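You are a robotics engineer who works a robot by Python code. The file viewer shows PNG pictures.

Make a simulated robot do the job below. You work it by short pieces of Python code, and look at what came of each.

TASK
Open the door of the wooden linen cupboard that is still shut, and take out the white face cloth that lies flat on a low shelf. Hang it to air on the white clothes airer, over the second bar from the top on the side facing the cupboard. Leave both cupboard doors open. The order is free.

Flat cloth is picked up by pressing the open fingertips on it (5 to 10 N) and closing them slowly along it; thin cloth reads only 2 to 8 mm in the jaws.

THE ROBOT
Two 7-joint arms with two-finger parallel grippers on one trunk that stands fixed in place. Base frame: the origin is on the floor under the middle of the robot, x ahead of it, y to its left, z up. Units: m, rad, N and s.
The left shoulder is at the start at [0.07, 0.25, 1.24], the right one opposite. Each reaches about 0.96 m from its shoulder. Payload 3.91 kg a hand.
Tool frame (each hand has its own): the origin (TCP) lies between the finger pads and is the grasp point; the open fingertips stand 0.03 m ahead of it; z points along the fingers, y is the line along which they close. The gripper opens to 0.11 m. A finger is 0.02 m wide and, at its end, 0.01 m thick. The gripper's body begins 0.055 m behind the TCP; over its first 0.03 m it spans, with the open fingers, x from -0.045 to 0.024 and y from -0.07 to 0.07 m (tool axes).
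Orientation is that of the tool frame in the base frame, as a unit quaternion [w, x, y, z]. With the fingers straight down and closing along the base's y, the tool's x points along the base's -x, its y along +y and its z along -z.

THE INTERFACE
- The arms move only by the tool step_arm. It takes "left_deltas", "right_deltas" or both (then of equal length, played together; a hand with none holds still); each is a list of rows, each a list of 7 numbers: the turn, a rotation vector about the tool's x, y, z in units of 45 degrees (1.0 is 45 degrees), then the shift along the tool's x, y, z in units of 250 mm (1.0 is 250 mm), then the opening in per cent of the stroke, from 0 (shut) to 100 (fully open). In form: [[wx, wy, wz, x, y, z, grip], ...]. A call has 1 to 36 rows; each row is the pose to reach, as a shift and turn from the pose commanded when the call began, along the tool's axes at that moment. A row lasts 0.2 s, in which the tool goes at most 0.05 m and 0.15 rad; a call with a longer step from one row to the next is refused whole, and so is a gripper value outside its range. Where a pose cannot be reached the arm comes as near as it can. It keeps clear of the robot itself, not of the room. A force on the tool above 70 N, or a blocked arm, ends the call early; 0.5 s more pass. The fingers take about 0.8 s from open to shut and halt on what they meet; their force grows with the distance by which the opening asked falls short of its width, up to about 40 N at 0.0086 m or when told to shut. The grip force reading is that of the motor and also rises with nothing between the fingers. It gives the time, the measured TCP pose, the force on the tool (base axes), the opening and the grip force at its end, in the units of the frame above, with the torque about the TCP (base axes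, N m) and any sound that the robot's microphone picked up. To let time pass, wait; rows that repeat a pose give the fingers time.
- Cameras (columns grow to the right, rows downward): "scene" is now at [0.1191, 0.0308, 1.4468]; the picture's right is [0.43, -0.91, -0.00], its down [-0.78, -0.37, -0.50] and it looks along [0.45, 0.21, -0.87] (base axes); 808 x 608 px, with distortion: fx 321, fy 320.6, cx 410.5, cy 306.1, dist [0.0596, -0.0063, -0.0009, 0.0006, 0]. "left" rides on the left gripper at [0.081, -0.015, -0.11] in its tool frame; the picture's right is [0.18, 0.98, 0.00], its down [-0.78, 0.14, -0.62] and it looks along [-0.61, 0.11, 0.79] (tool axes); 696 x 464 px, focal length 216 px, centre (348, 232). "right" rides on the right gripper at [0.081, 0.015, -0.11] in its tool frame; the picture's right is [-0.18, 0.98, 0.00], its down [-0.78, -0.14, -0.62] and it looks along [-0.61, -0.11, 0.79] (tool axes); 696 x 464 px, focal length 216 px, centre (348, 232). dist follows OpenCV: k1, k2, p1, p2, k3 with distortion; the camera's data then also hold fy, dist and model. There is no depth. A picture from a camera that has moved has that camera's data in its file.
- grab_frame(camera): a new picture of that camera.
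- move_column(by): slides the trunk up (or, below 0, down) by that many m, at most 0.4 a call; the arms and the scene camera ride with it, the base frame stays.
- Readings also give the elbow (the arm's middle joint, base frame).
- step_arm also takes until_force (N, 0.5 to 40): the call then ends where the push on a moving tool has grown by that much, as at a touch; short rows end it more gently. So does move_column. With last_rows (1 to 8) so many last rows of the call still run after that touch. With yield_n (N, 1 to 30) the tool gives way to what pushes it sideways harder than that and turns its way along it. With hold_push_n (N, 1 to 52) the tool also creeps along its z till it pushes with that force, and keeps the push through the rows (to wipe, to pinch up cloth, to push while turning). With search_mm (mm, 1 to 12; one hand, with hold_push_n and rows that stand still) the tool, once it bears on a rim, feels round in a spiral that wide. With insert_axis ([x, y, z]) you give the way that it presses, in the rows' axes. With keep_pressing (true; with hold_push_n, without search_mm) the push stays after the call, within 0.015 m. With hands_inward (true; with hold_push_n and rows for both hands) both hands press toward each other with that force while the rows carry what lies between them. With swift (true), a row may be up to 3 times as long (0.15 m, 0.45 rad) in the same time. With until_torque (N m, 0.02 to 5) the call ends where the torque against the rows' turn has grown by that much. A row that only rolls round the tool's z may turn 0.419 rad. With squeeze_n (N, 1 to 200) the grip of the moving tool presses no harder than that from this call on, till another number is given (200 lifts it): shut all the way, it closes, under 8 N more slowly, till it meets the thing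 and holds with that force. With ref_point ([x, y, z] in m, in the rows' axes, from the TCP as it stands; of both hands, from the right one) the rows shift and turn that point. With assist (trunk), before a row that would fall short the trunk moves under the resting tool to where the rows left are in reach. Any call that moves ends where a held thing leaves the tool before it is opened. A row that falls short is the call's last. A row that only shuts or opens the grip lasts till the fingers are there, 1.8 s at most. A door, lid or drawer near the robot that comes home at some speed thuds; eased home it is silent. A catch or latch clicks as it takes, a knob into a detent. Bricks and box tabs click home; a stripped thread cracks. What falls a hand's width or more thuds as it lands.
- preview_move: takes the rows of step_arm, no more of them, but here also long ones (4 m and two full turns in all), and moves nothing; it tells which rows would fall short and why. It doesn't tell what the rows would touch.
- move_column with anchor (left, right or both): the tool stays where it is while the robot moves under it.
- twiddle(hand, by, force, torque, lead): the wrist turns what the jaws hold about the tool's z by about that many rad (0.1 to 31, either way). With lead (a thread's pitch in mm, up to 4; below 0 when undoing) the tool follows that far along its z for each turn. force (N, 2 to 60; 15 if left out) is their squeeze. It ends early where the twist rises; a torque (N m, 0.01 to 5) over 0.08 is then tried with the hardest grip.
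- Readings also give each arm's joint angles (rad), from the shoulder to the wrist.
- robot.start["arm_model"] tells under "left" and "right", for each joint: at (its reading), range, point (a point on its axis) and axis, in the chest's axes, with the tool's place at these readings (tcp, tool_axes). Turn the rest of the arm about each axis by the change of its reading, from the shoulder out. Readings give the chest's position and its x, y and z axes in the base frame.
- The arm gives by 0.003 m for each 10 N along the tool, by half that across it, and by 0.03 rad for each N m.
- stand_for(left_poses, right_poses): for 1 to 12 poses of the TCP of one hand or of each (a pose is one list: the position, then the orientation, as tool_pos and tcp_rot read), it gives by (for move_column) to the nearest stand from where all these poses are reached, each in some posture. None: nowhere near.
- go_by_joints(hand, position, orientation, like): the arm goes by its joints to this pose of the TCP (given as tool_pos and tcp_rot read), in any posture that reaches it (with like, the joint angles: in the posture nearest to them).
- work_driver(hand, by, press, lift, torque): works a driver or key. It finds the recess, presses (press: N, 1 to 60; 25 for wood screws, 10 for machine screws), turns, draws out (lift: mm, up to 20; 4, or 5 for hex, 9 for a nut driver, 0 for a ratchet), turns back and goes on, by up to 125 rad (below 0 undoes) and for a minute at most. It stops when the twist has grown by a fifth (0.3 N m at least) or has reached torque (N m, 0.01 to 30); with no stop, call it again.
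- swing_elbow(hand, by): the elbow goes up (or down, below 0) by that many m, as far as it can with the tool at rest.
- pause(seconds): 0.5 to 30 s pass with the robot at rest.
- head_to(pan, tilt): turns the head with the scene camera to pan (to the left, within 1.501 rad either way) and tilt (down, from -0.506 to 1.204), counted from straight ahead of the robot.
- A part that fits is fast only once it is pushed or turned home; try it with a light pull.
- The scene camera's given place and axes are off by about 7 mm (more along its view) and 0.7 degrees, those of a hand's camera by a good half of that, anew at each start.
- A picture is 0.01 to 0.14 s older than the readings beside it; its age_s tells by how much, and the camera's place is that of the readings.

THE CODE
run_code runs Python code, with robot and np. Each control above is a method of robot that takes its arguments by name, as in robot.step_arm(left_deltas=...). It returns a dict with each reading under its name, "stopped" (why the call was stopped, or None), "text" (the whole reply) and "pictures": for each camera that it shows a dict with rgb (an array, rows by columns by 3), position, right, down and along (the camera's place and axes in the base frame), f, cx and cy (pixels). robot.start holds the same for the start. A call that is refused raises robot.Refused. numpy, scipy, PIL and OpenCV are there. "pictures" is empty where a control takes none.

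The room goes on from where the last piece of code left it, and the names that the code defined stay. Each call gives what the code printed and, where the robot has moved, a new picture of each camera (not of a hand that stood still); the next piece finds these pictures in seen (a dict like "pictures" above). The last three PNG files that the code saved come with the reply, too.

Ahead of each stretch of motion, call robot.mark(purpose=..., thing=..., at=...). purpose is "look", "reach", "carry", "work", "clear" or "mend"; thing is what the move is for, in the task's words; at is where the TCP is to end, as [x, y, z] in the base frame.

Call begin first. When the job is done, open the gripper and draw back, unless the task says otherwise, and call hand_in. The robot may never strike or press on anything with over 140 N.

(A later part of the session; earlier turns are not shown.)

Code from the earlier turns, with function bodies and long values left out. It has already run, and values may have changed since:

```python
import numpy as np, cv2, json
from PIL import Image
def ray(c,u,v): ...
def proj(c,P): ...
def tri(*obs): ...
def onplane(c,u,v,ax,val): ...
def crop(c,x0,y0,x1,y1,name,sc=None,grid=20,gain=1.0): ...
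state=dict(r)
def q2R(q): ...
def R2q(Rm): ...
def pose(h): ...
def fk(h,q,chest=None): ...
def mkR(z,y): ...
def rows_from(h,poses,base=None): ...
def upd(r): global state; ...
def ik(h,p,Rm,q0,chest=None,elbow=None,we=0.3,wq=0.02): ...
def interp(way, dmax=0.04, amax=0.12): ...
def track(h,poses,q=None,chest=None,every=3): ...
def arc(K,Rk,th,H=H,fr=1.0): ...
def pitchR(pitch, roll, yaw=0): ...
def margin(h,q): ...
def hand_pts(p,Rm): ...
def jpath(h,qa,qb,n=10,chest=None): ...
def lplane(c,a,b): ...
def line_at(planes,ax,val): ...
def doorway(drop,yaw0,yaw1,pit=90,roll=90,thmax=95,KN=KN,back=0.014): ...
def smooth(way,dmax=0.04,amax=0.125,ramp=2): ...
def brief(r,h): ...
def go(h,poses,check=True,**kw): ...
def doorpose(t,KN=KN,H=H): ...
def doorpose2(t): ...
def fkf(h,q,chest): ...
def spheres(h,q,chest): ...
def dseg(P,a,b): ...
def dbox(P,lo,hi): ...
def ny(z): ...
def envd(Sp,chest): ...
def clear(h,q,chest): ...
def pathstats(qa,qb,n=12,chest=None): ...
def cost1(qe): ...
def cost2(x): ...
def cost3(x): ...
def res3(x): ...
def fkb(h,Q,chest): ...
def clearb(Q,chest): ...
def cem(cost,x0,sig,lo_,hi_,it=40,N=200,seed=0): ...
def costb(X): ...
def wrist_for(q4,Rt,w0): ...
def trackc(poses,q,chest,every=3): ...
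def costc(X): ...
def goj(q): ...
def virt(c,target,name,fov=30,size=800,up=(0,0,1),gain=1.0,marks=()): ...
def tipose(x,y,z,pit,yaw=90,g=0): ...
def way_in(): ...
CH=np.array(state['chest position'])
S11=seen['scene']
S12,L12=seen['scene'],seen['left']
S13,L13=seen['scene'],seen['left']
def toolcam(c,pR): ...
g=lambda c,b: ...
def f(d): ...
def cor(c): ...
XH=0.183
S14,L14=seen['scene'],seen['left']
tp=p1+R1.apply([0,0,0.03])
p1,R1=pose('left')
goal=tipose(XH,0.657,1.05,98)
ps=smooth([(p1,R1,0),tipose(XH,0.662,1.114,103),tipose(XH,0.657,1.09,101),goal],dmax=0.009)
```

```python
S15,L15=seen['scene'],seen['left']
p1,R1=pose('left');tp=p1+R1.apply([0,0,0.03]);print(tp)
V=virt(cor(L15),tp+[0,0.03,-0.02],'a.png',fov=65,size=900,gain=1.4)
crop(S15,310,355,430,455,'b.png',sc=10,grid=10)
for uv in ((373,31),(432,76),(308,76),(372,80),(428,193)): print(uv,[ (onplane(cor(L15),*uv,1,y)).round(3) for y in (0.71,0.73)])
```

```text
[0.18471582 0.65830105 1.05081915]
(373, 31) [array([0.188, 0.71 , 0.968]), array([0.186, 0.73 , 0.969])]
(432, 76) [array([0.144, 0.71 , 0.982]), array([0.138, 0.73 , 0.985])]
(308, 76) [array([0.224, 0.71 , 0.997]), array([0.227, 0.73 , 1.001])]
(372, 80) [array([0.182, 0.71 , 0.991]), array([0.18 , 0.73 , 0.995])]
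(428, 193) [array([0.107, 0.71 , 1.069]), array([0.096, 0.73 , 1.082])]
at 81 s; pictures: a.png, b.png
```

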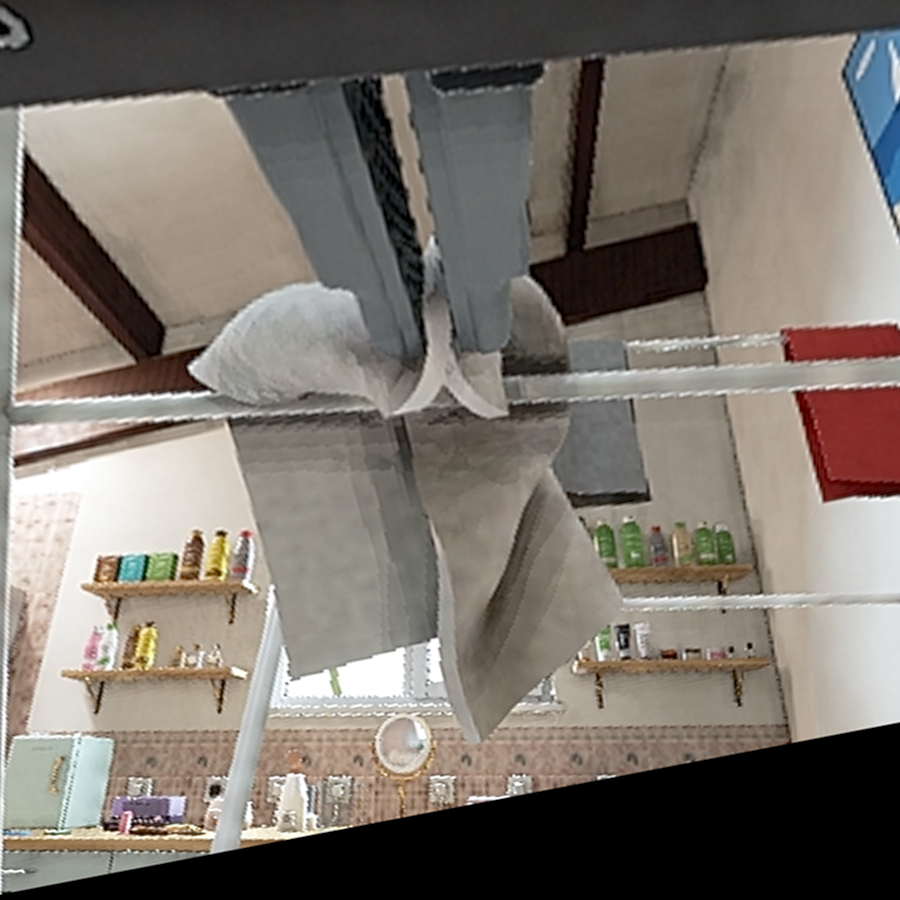

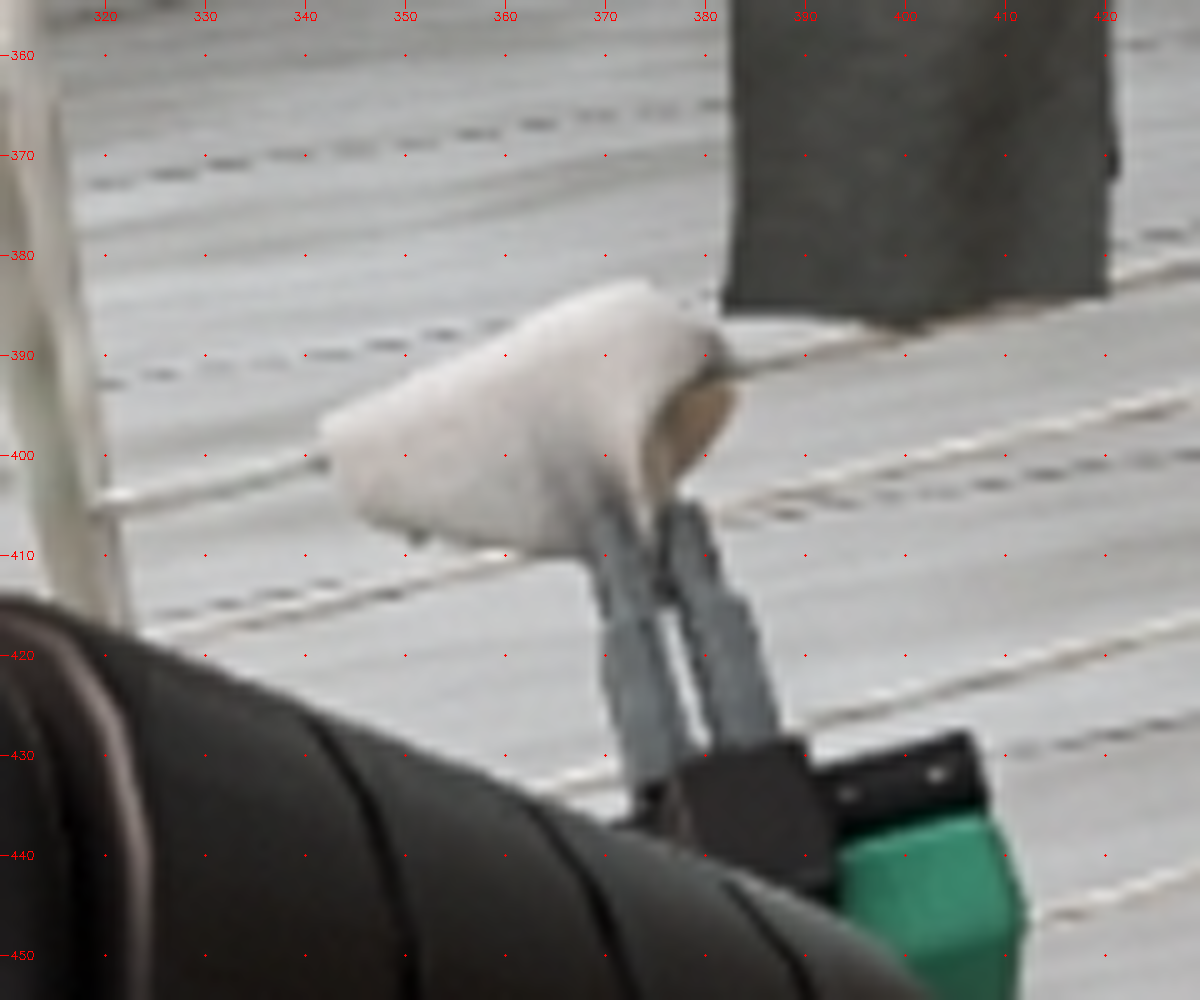

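```python
p1,R1=pose('left')
goal=tipose(XH+0.004,0.656,1.008,100)
robot.mark(purpose="work",thing="white face cloth over the second bar",at=goal[0].round(3).tolist())
ps=smooth([(p1,R1,0),tipose(XH+0.003,0.653,1.03,99),goal],dmax=0.008)
r=go('left',ps)
S16,L16=robot.grab_frame(camera='scene')['pictures']['scene'],robot.grab_frame(camera='left')['pictures']['left']
p1,R1=pose('left');tp=p1+R1.apply([0,0,0.03]);print(tp)
V=virt(cor(L16),[XH,0.70,1.02],'a.png',fov=65,size=900,gain=1.4)
crop(S16,310,355,430,455,'b.png',sc=10,grid=10)
```

```text
stopped None t 83.3
  tool_pos [0.1878, 0.6256, 1.0024]
  tcp_rot [0.54, -0.456, 0.455, 0.542]
  force [-0.6, 0.6, -0.1]
  wrist_torque [0.02, 0.0, -0.03]
  grip_width 0.0056
  finger_force 6.2
  joint angles [-0.712, 0.361, 0.248, 1.918, -1.309, -1.529, 1.88]
  elbow [-0.1598, 0.3967, 1.0939]
  left joints allow a turn about the tool's z of [5.061, -1.047]
  chest position [0.0017, -0.0014, 1.3889]
[0.18771291 0.65516139 1.00751043]
at 83 s; pictures: scene, left, a.png, b.png
```

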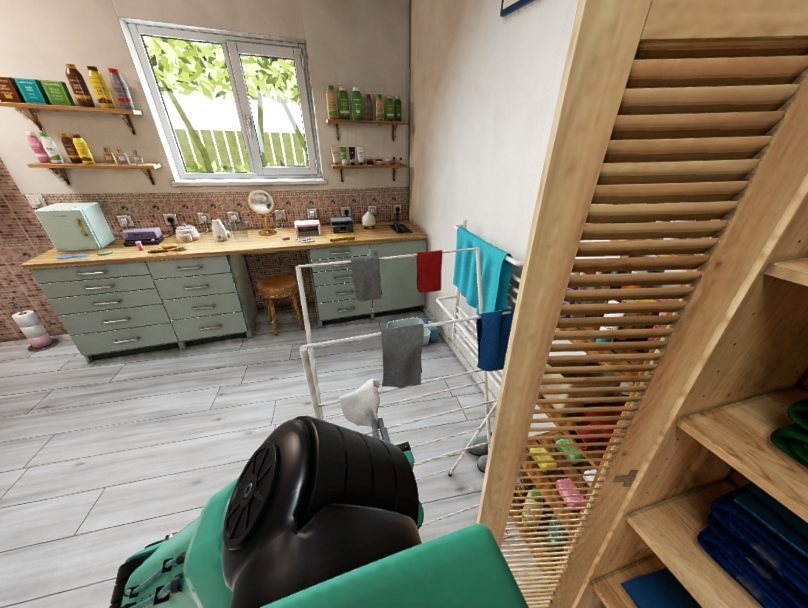

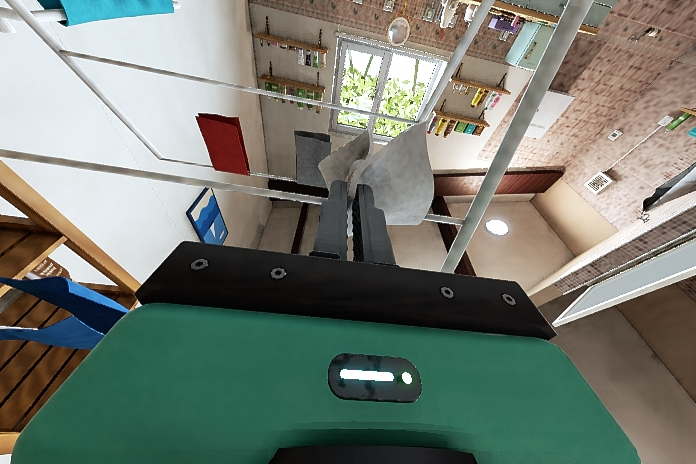

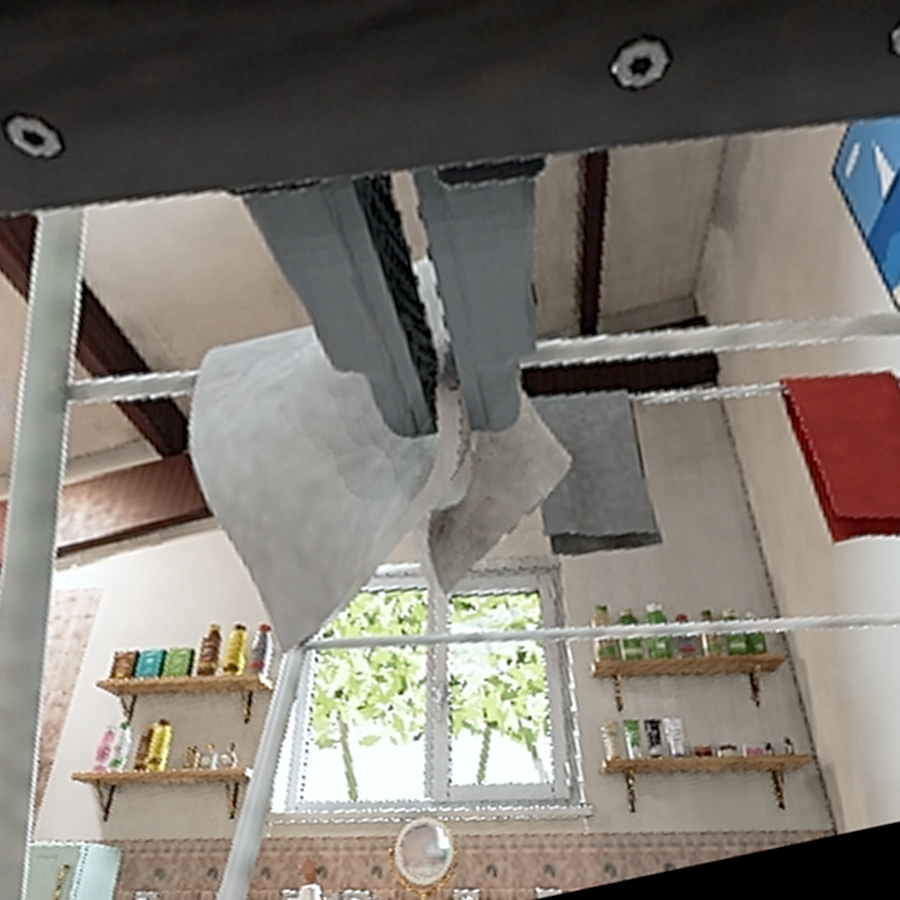

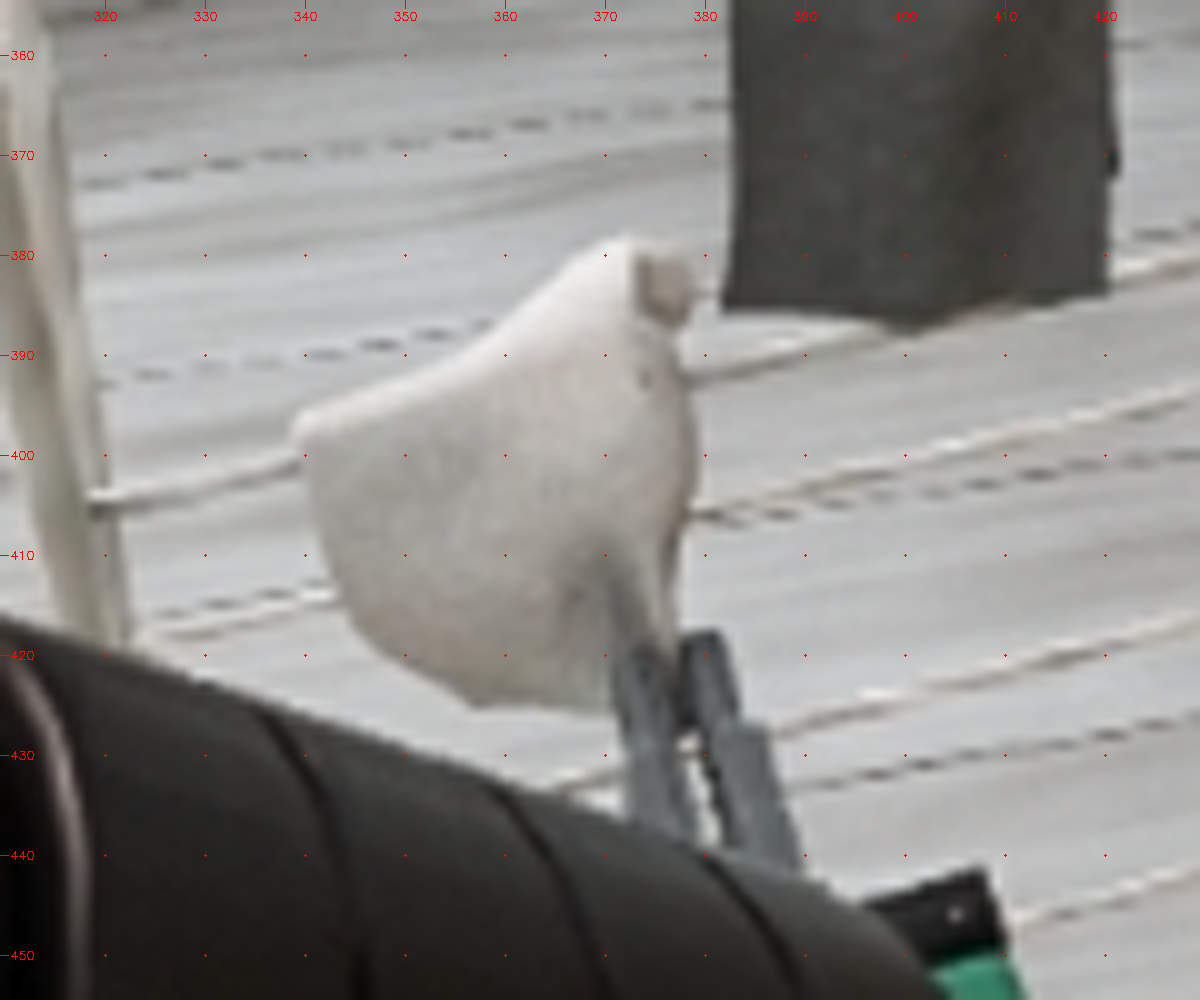

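```python
Vb=V
def sc(u,v): return (S16,u+3.5,v+1.7)
print('near left corner',tri((Vb,285,650),sc(357,425)))
for nm,uv in dict(right_back=(445,595),right_fold=(572,458),gap=(400,535),gap2=(420,515),left_edge=(215,520)).items(): print(nm,[onplane(Vb,*uv,1,y).round(3) for y in (0.69,0.71,0.73)])
print('ridge end',[onplane(S16,372+3.5,379+1.7,2,z).round(3) for z in (1.06,1.08,1.1)])
print('left on bar',onplane(S16,339+3.5,398+1.7,2,1.057))
crop(L16,290,90,460,250,'a.png',sc=6,grid=10,gain=1.3)
```

```text
near left corner (array([0.1442, 0.694 , 0.9641]), [[-5.3, 1.4], [0.4, -0.3]])
right_back [array([0.183, 0.69 , 0.974]), array([0.18 , 0.71 , 0.982]), array([0.178, 0.73 , 0.99 ])]
right_fold [array([0.215, 0.69 , 1.009]), array([0.216, 0.71 , 1.021]), array([0.218, 0.73 , 1.033])]
gap [array([0.172, 0.69 , 0.99 ]), array([0.168, 0.71 , 1.   ]), array([0.164, 0.73 , 1.01 ])]
gap2 [array([0.177, 0.69 , 0.995]), array([0.173, 0.71 , 1.006]), array([0.17 , 0.73 , 1.016])]
left_edge [array([0.124, 0.69 , 0.997]), array([0.114, 0.71 , 1.008]), array([0.103, 0.73 , 1.019])]
ridge end [array([0.2  , 0.745, 1.06 ]), array([0.196, 0.722, 1.08 ]), array([0.192, 0.7  , 1.1  ])]
left on bar [0.1075 0.7071 1.057 ]
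at 83 s; pictures: a.png
```

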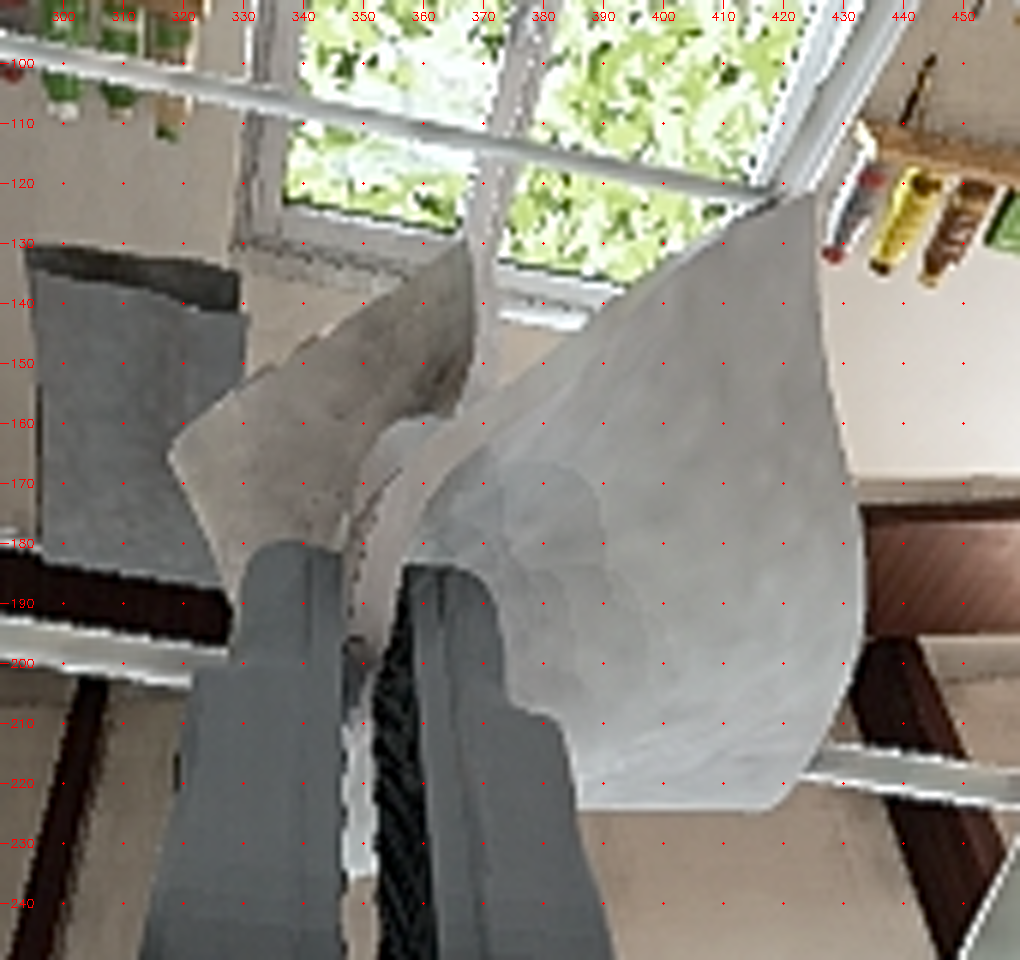

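```python
robot.mark(purpose="clear",thing="white face cloth",at=state['left_tool_pos'])
rows=[[0,0,0,0,0,0,float(g)] for g in (10,18,28,40,55)]+[[0,0,0,0,0,0,55.]]*3
r=upd(robot.step_arm(left_deltas=rows)); brief(r,'left')
S17,L17=robot.grab_frame(camera='scene')['pictures']['scene'],robot.grab_frame(camera='left')['pictures']['left']
V=virt(cor(L17),[XH,0.70,1.02],'a.png',fov=65,size=900,gain=1.4)
crop(S17,310,355,430,455,'b.png',sc=10,grid=10)
```

```text
stopped None t 85.3
  tool_pos [0.1873, 0.6256, 1.0024]
  tcp_rot [0.541, -0.454, 0.455, 0.543]
  force [0.0, 0.1, -0.4]
  wrist_torque [0.0, -0.02, 0.04]
  grip_width 0.0604
  finger_force 0.0
  joint angles [-0.712, 0.361, 0.248, 1.916, -1.312, -1.529, 1.881]
  elbow [-0.1565, 0.3964, 1.0946]
  left joints allow a turn about the tool's z of [5.061, -1.047]
  chest position [0.0016, -0.0015, 1.3889]
at 85 s; pictures: scene, left, a.png, b.png
```

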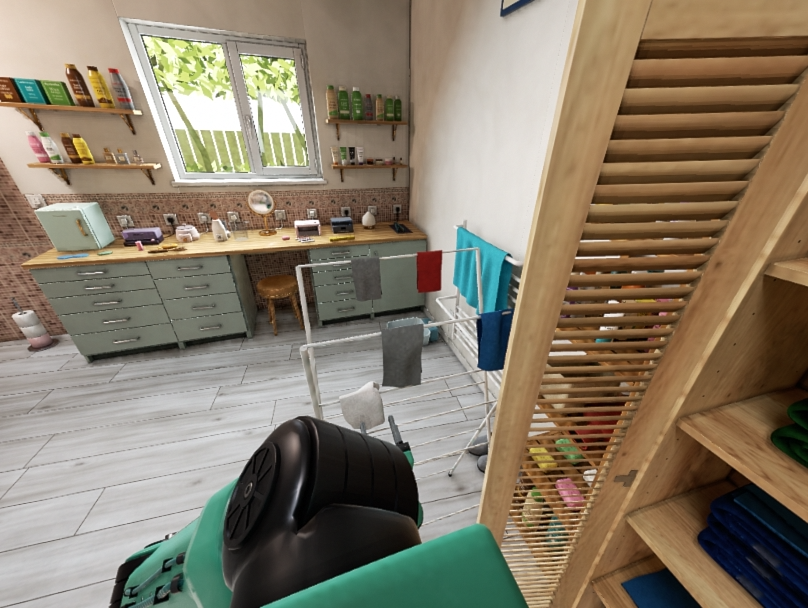

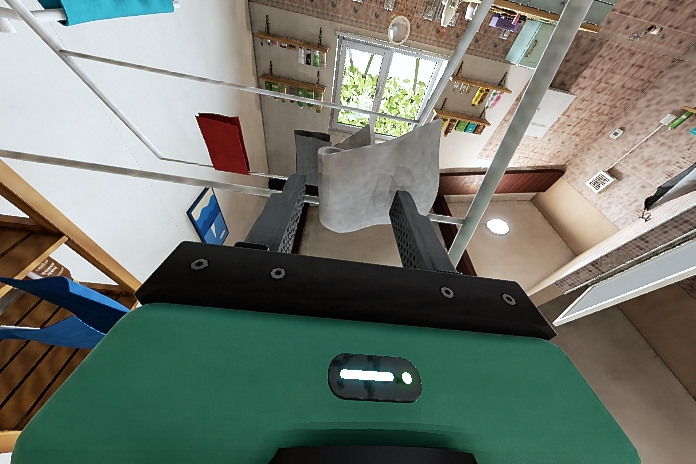

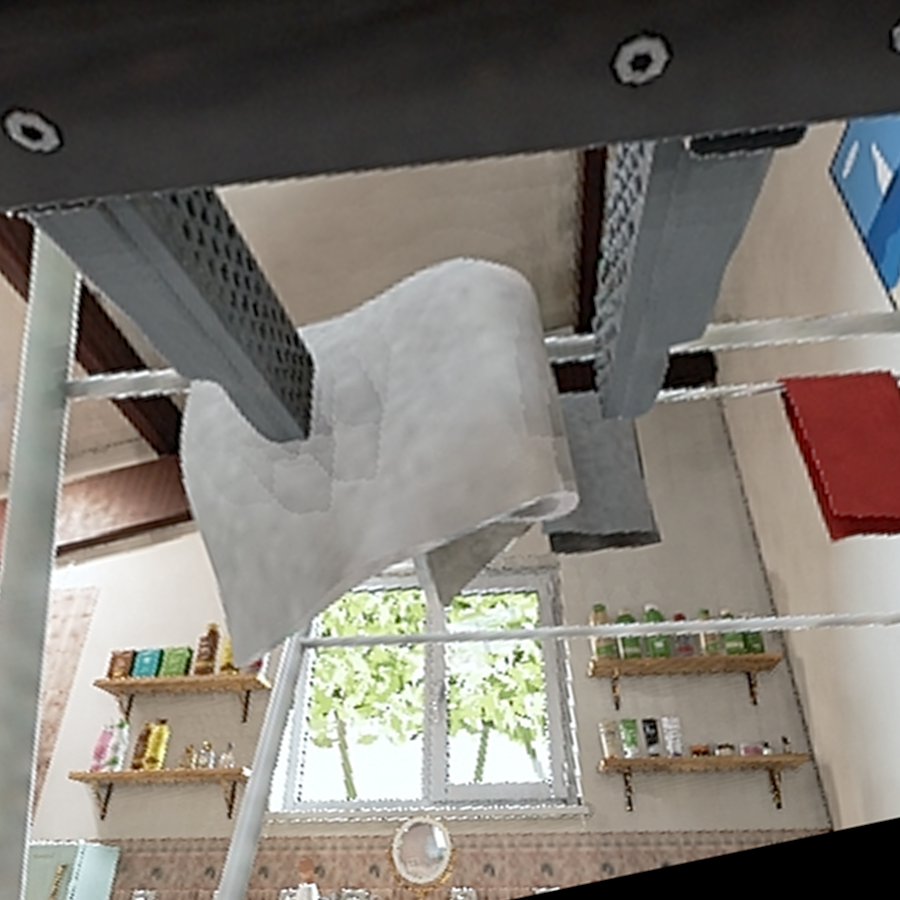

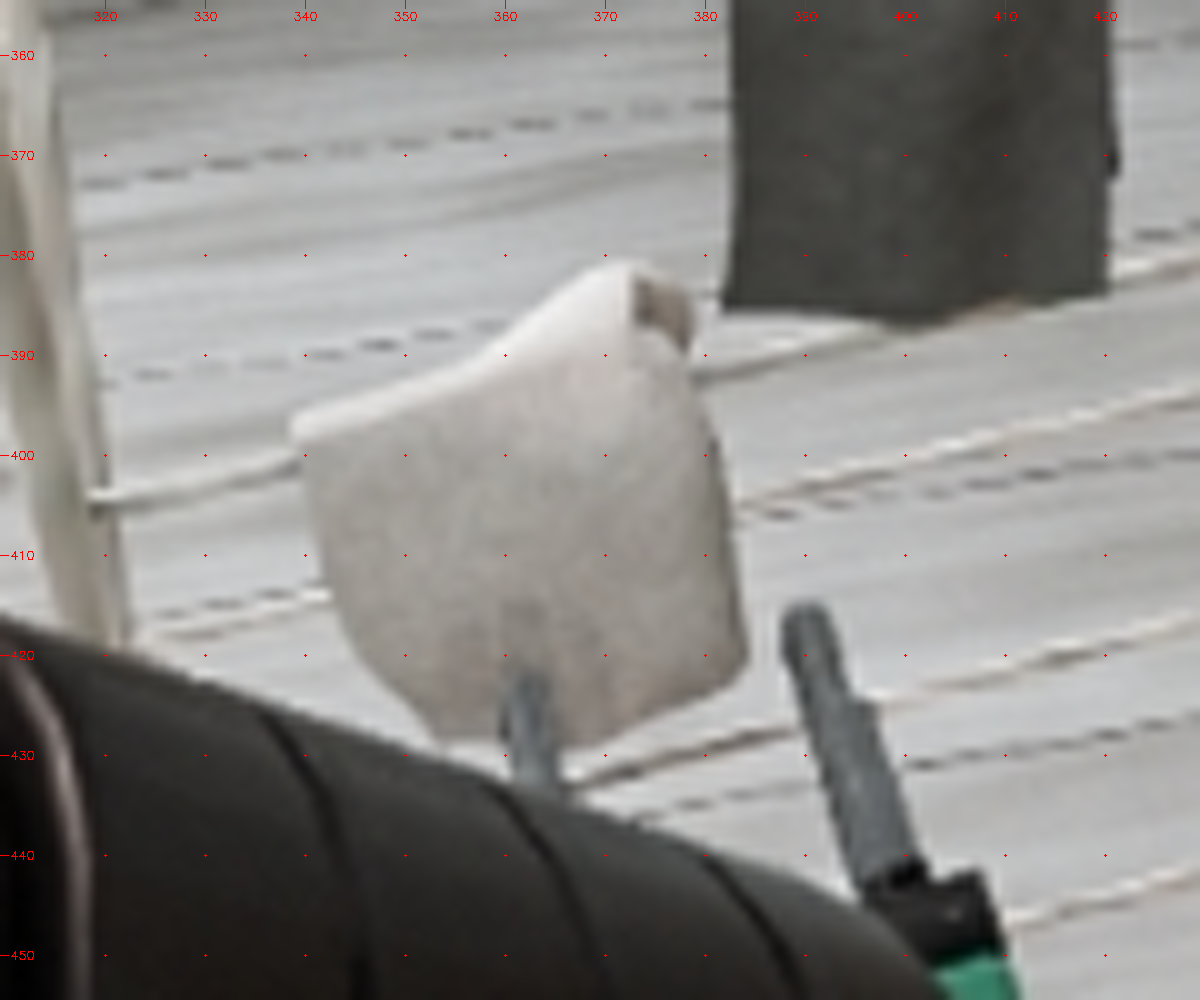

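```python
p1,R1=pose('left')
goal=tipose(0.195,0.53,1.0,92,84,100)
robot.mark(purpose="clear",thing="white face cloth",at=goal[0].round(3).tolist())
ps=smooth([(p1,R1,55),tipose(0.188,0.61,1.003,98,89,65),goal],dmax=0.025)
trackc(ps,np.array(state['left_joint angles']),CH,every=20)
r=go('left',ps)
La=robot.grab_frame(camera='left')['pictures']['left']; Sa=robot.grab_frame(camera='scene')['pictures']['scene']
r=upd(robot.pause(seconds=3))
Lb=robot.grab_frame(camera='left')['pictures']['left']; Sb=robot.grab_frame(camera='scene')['pictures']['scene']
V=virt(cor(Lb),[0.17,0.70,1.02],'a.png',fov=45,size=900,gain=1.3)
crop(Sb,290,320,450,460,'b.png',sc=7,grid=10)
gg=lambda c,b:cv2.cvtColor(c['rgb'],cv2.COLOR_RGB2GRAY).astype(np.float32)[b[1]:b[3],b[0]:b[2]]
print('cloth shift in 3 s',cv2.phaseCorrelate(gg(Sa,(332,374,392,432)),gg(Sb,(332,374,392,432)))[0])
for nm,b in dict(room=(100,100,400,230),airer=(290,335,335,375),towel=(384,315,430,380),blue=(470,305,505,375),door=(590,60,740,300)).items(): print(nm,cv2.phaseCorrelate(gg(S11,b),gg(Sb,b))[0])
```

```text
0 [0.19 0.62 1.  ] [-0.71  0.35  0.23  1.91 -1.32 -1.53  1.88] el [-0.16  0.39  1.1 ] wr [0.19 0.43 0.97] 0.0 0.0
7 [0.19 0.5  1.  ] [-0.75  0.24  0.03  2.1  -1.41 -1.57  1.8 ] el [-0.18  0.34  1.1 ] wr [0.17 0.31 0.99] 0.0 0.0
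{'doorL': 0.1, 'doorR': 0.588, 'airer': 0.067, 'towel': 0.099, 'cup': 0.489, 'body': 0.139, 'floor': 0.862}
stopped None t 87.7
  tool_pos [0.1932, 0.5, 0.9992]
  tcp_rot [0.533, -0.468, 0.515, 0.481]
  force [0.4, 0.1, 0.1]
  wrist_torque [0.03, 0.01, -0.02]
  grip_width 0.1095
  finger_force 0.1
  joint angles [-0.757, 0.234, 0.031, 2.114, -1.405, -1.576, 1.796]
  elbow [-0.1832, 0.3439, 1.0955]
  left joints allow a turn about the tool's z of [4.887, -1.222]
  chest position [0.0009, -0.0019, 1.3898]
cloth shift in 3 s (-0.07056197917842866, 0.03551648115390904)
room (0.03219258046789264, -0.045661284596363316)
airer (1.0180888231637546, -0.8033971560259872)
towel (0.09977037830778457, -0.4682304399151249)
blue (0.4863532133928139, -0.708480479759011)
door (0.6672914449414122, -1.3721863297426324)
at 91 s; pictures: scene, left, a.png, b.png
```

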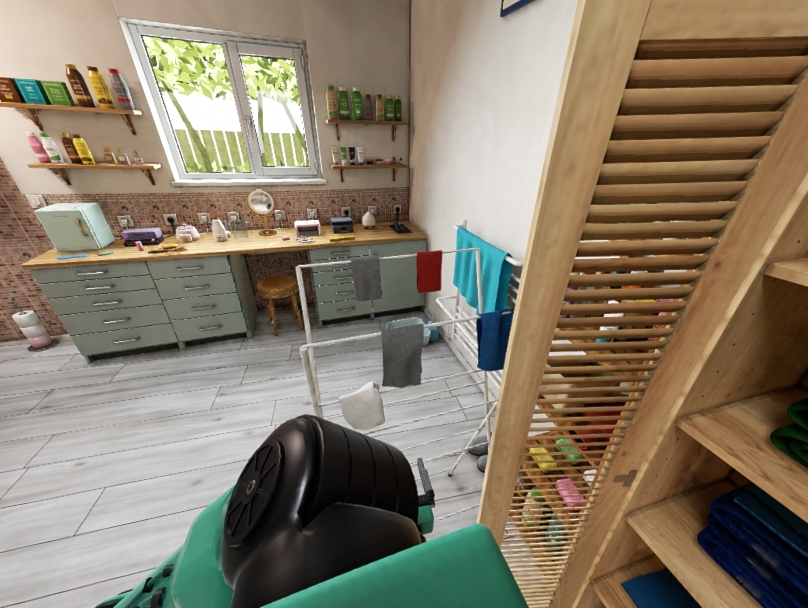

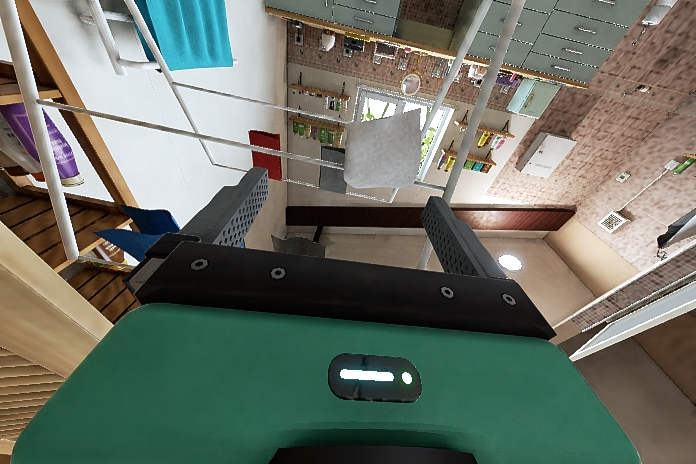

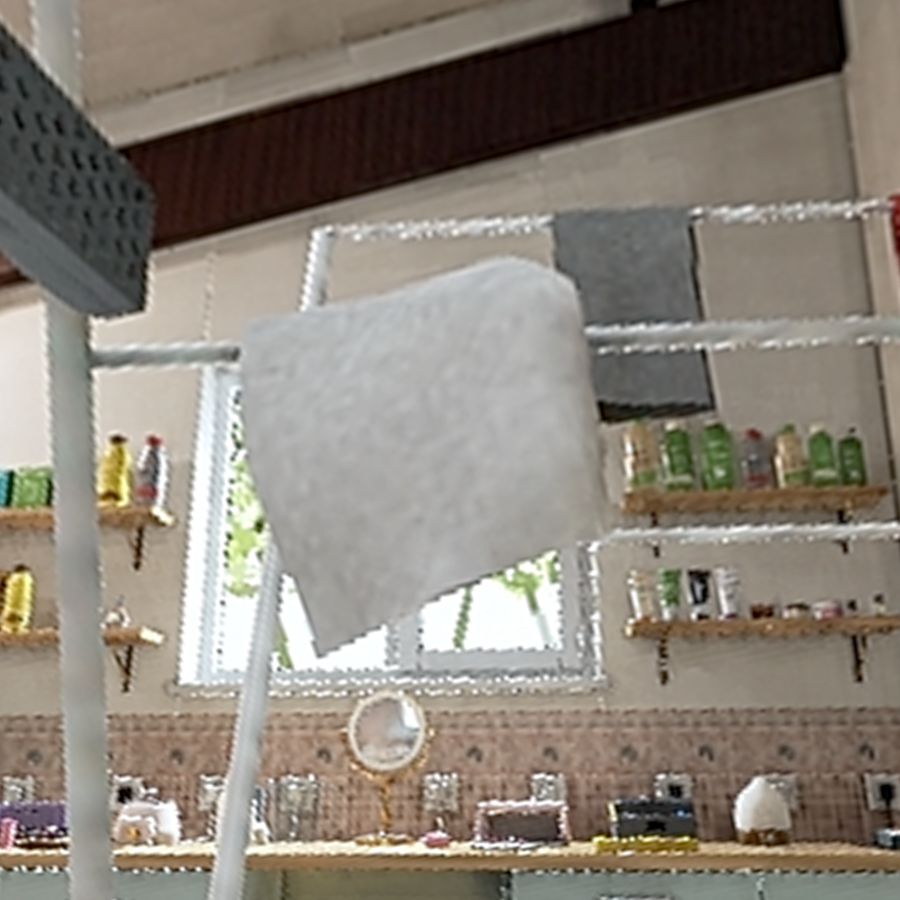

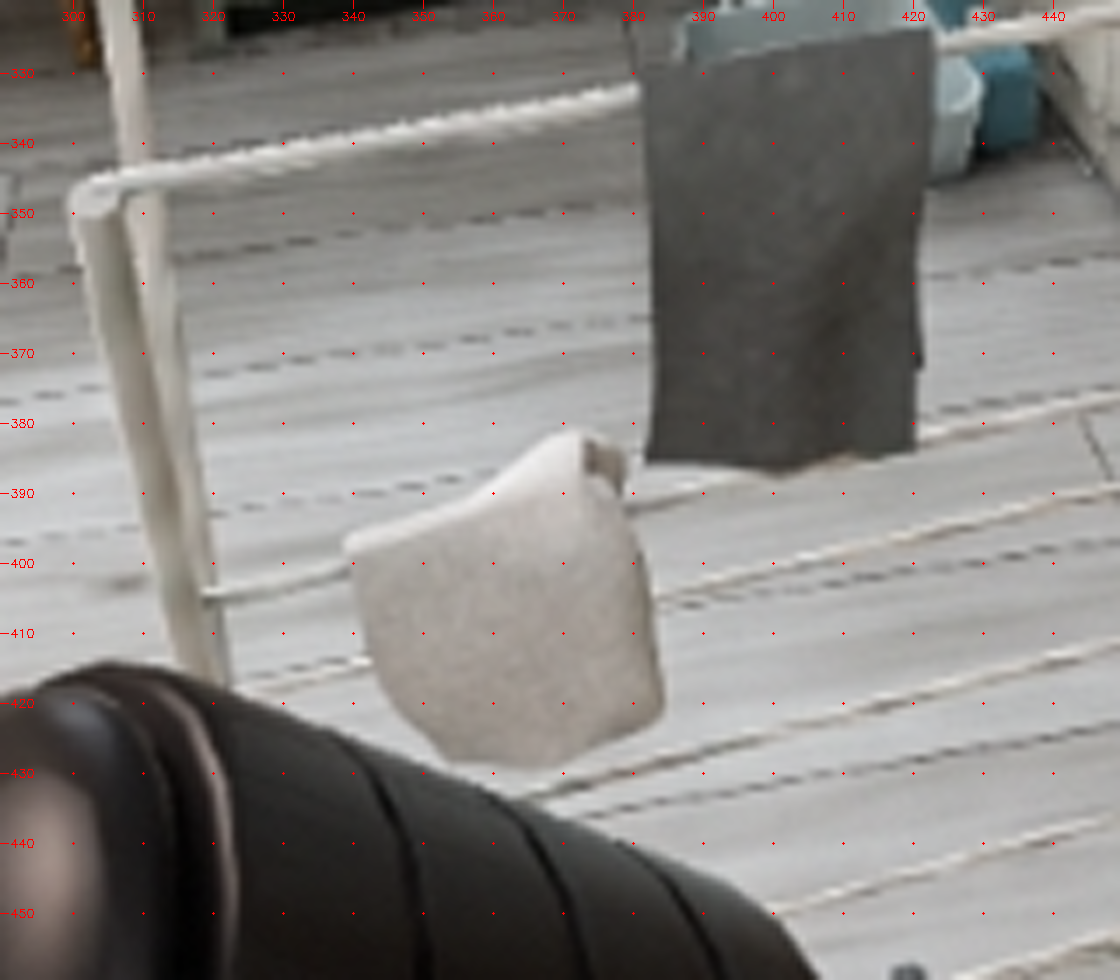

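```python
Rz=robot.grab_frame(camera='right')['pictures']['right']
Image.fromarray(Rz['rgb']).save('a.png')
print('knob left at',proj(Rz,[0.434,-0.342,1.027]))
```

```text
knob left at [-18.48516298 236.63688374]
at 91 s; pictures: a.png
```

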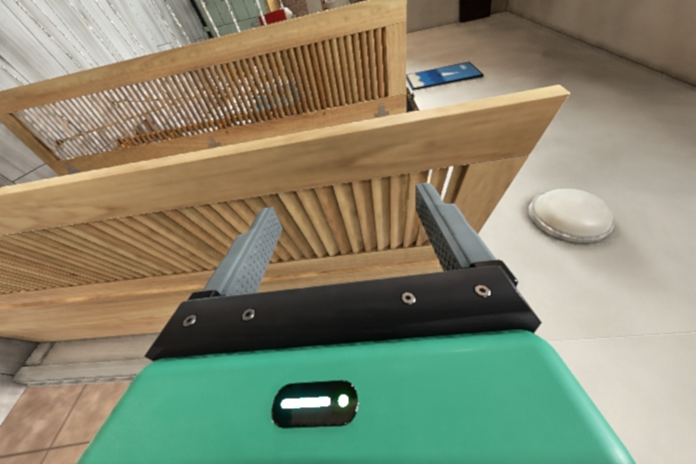

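Request:
hand_in()

```text
Handed in.
```

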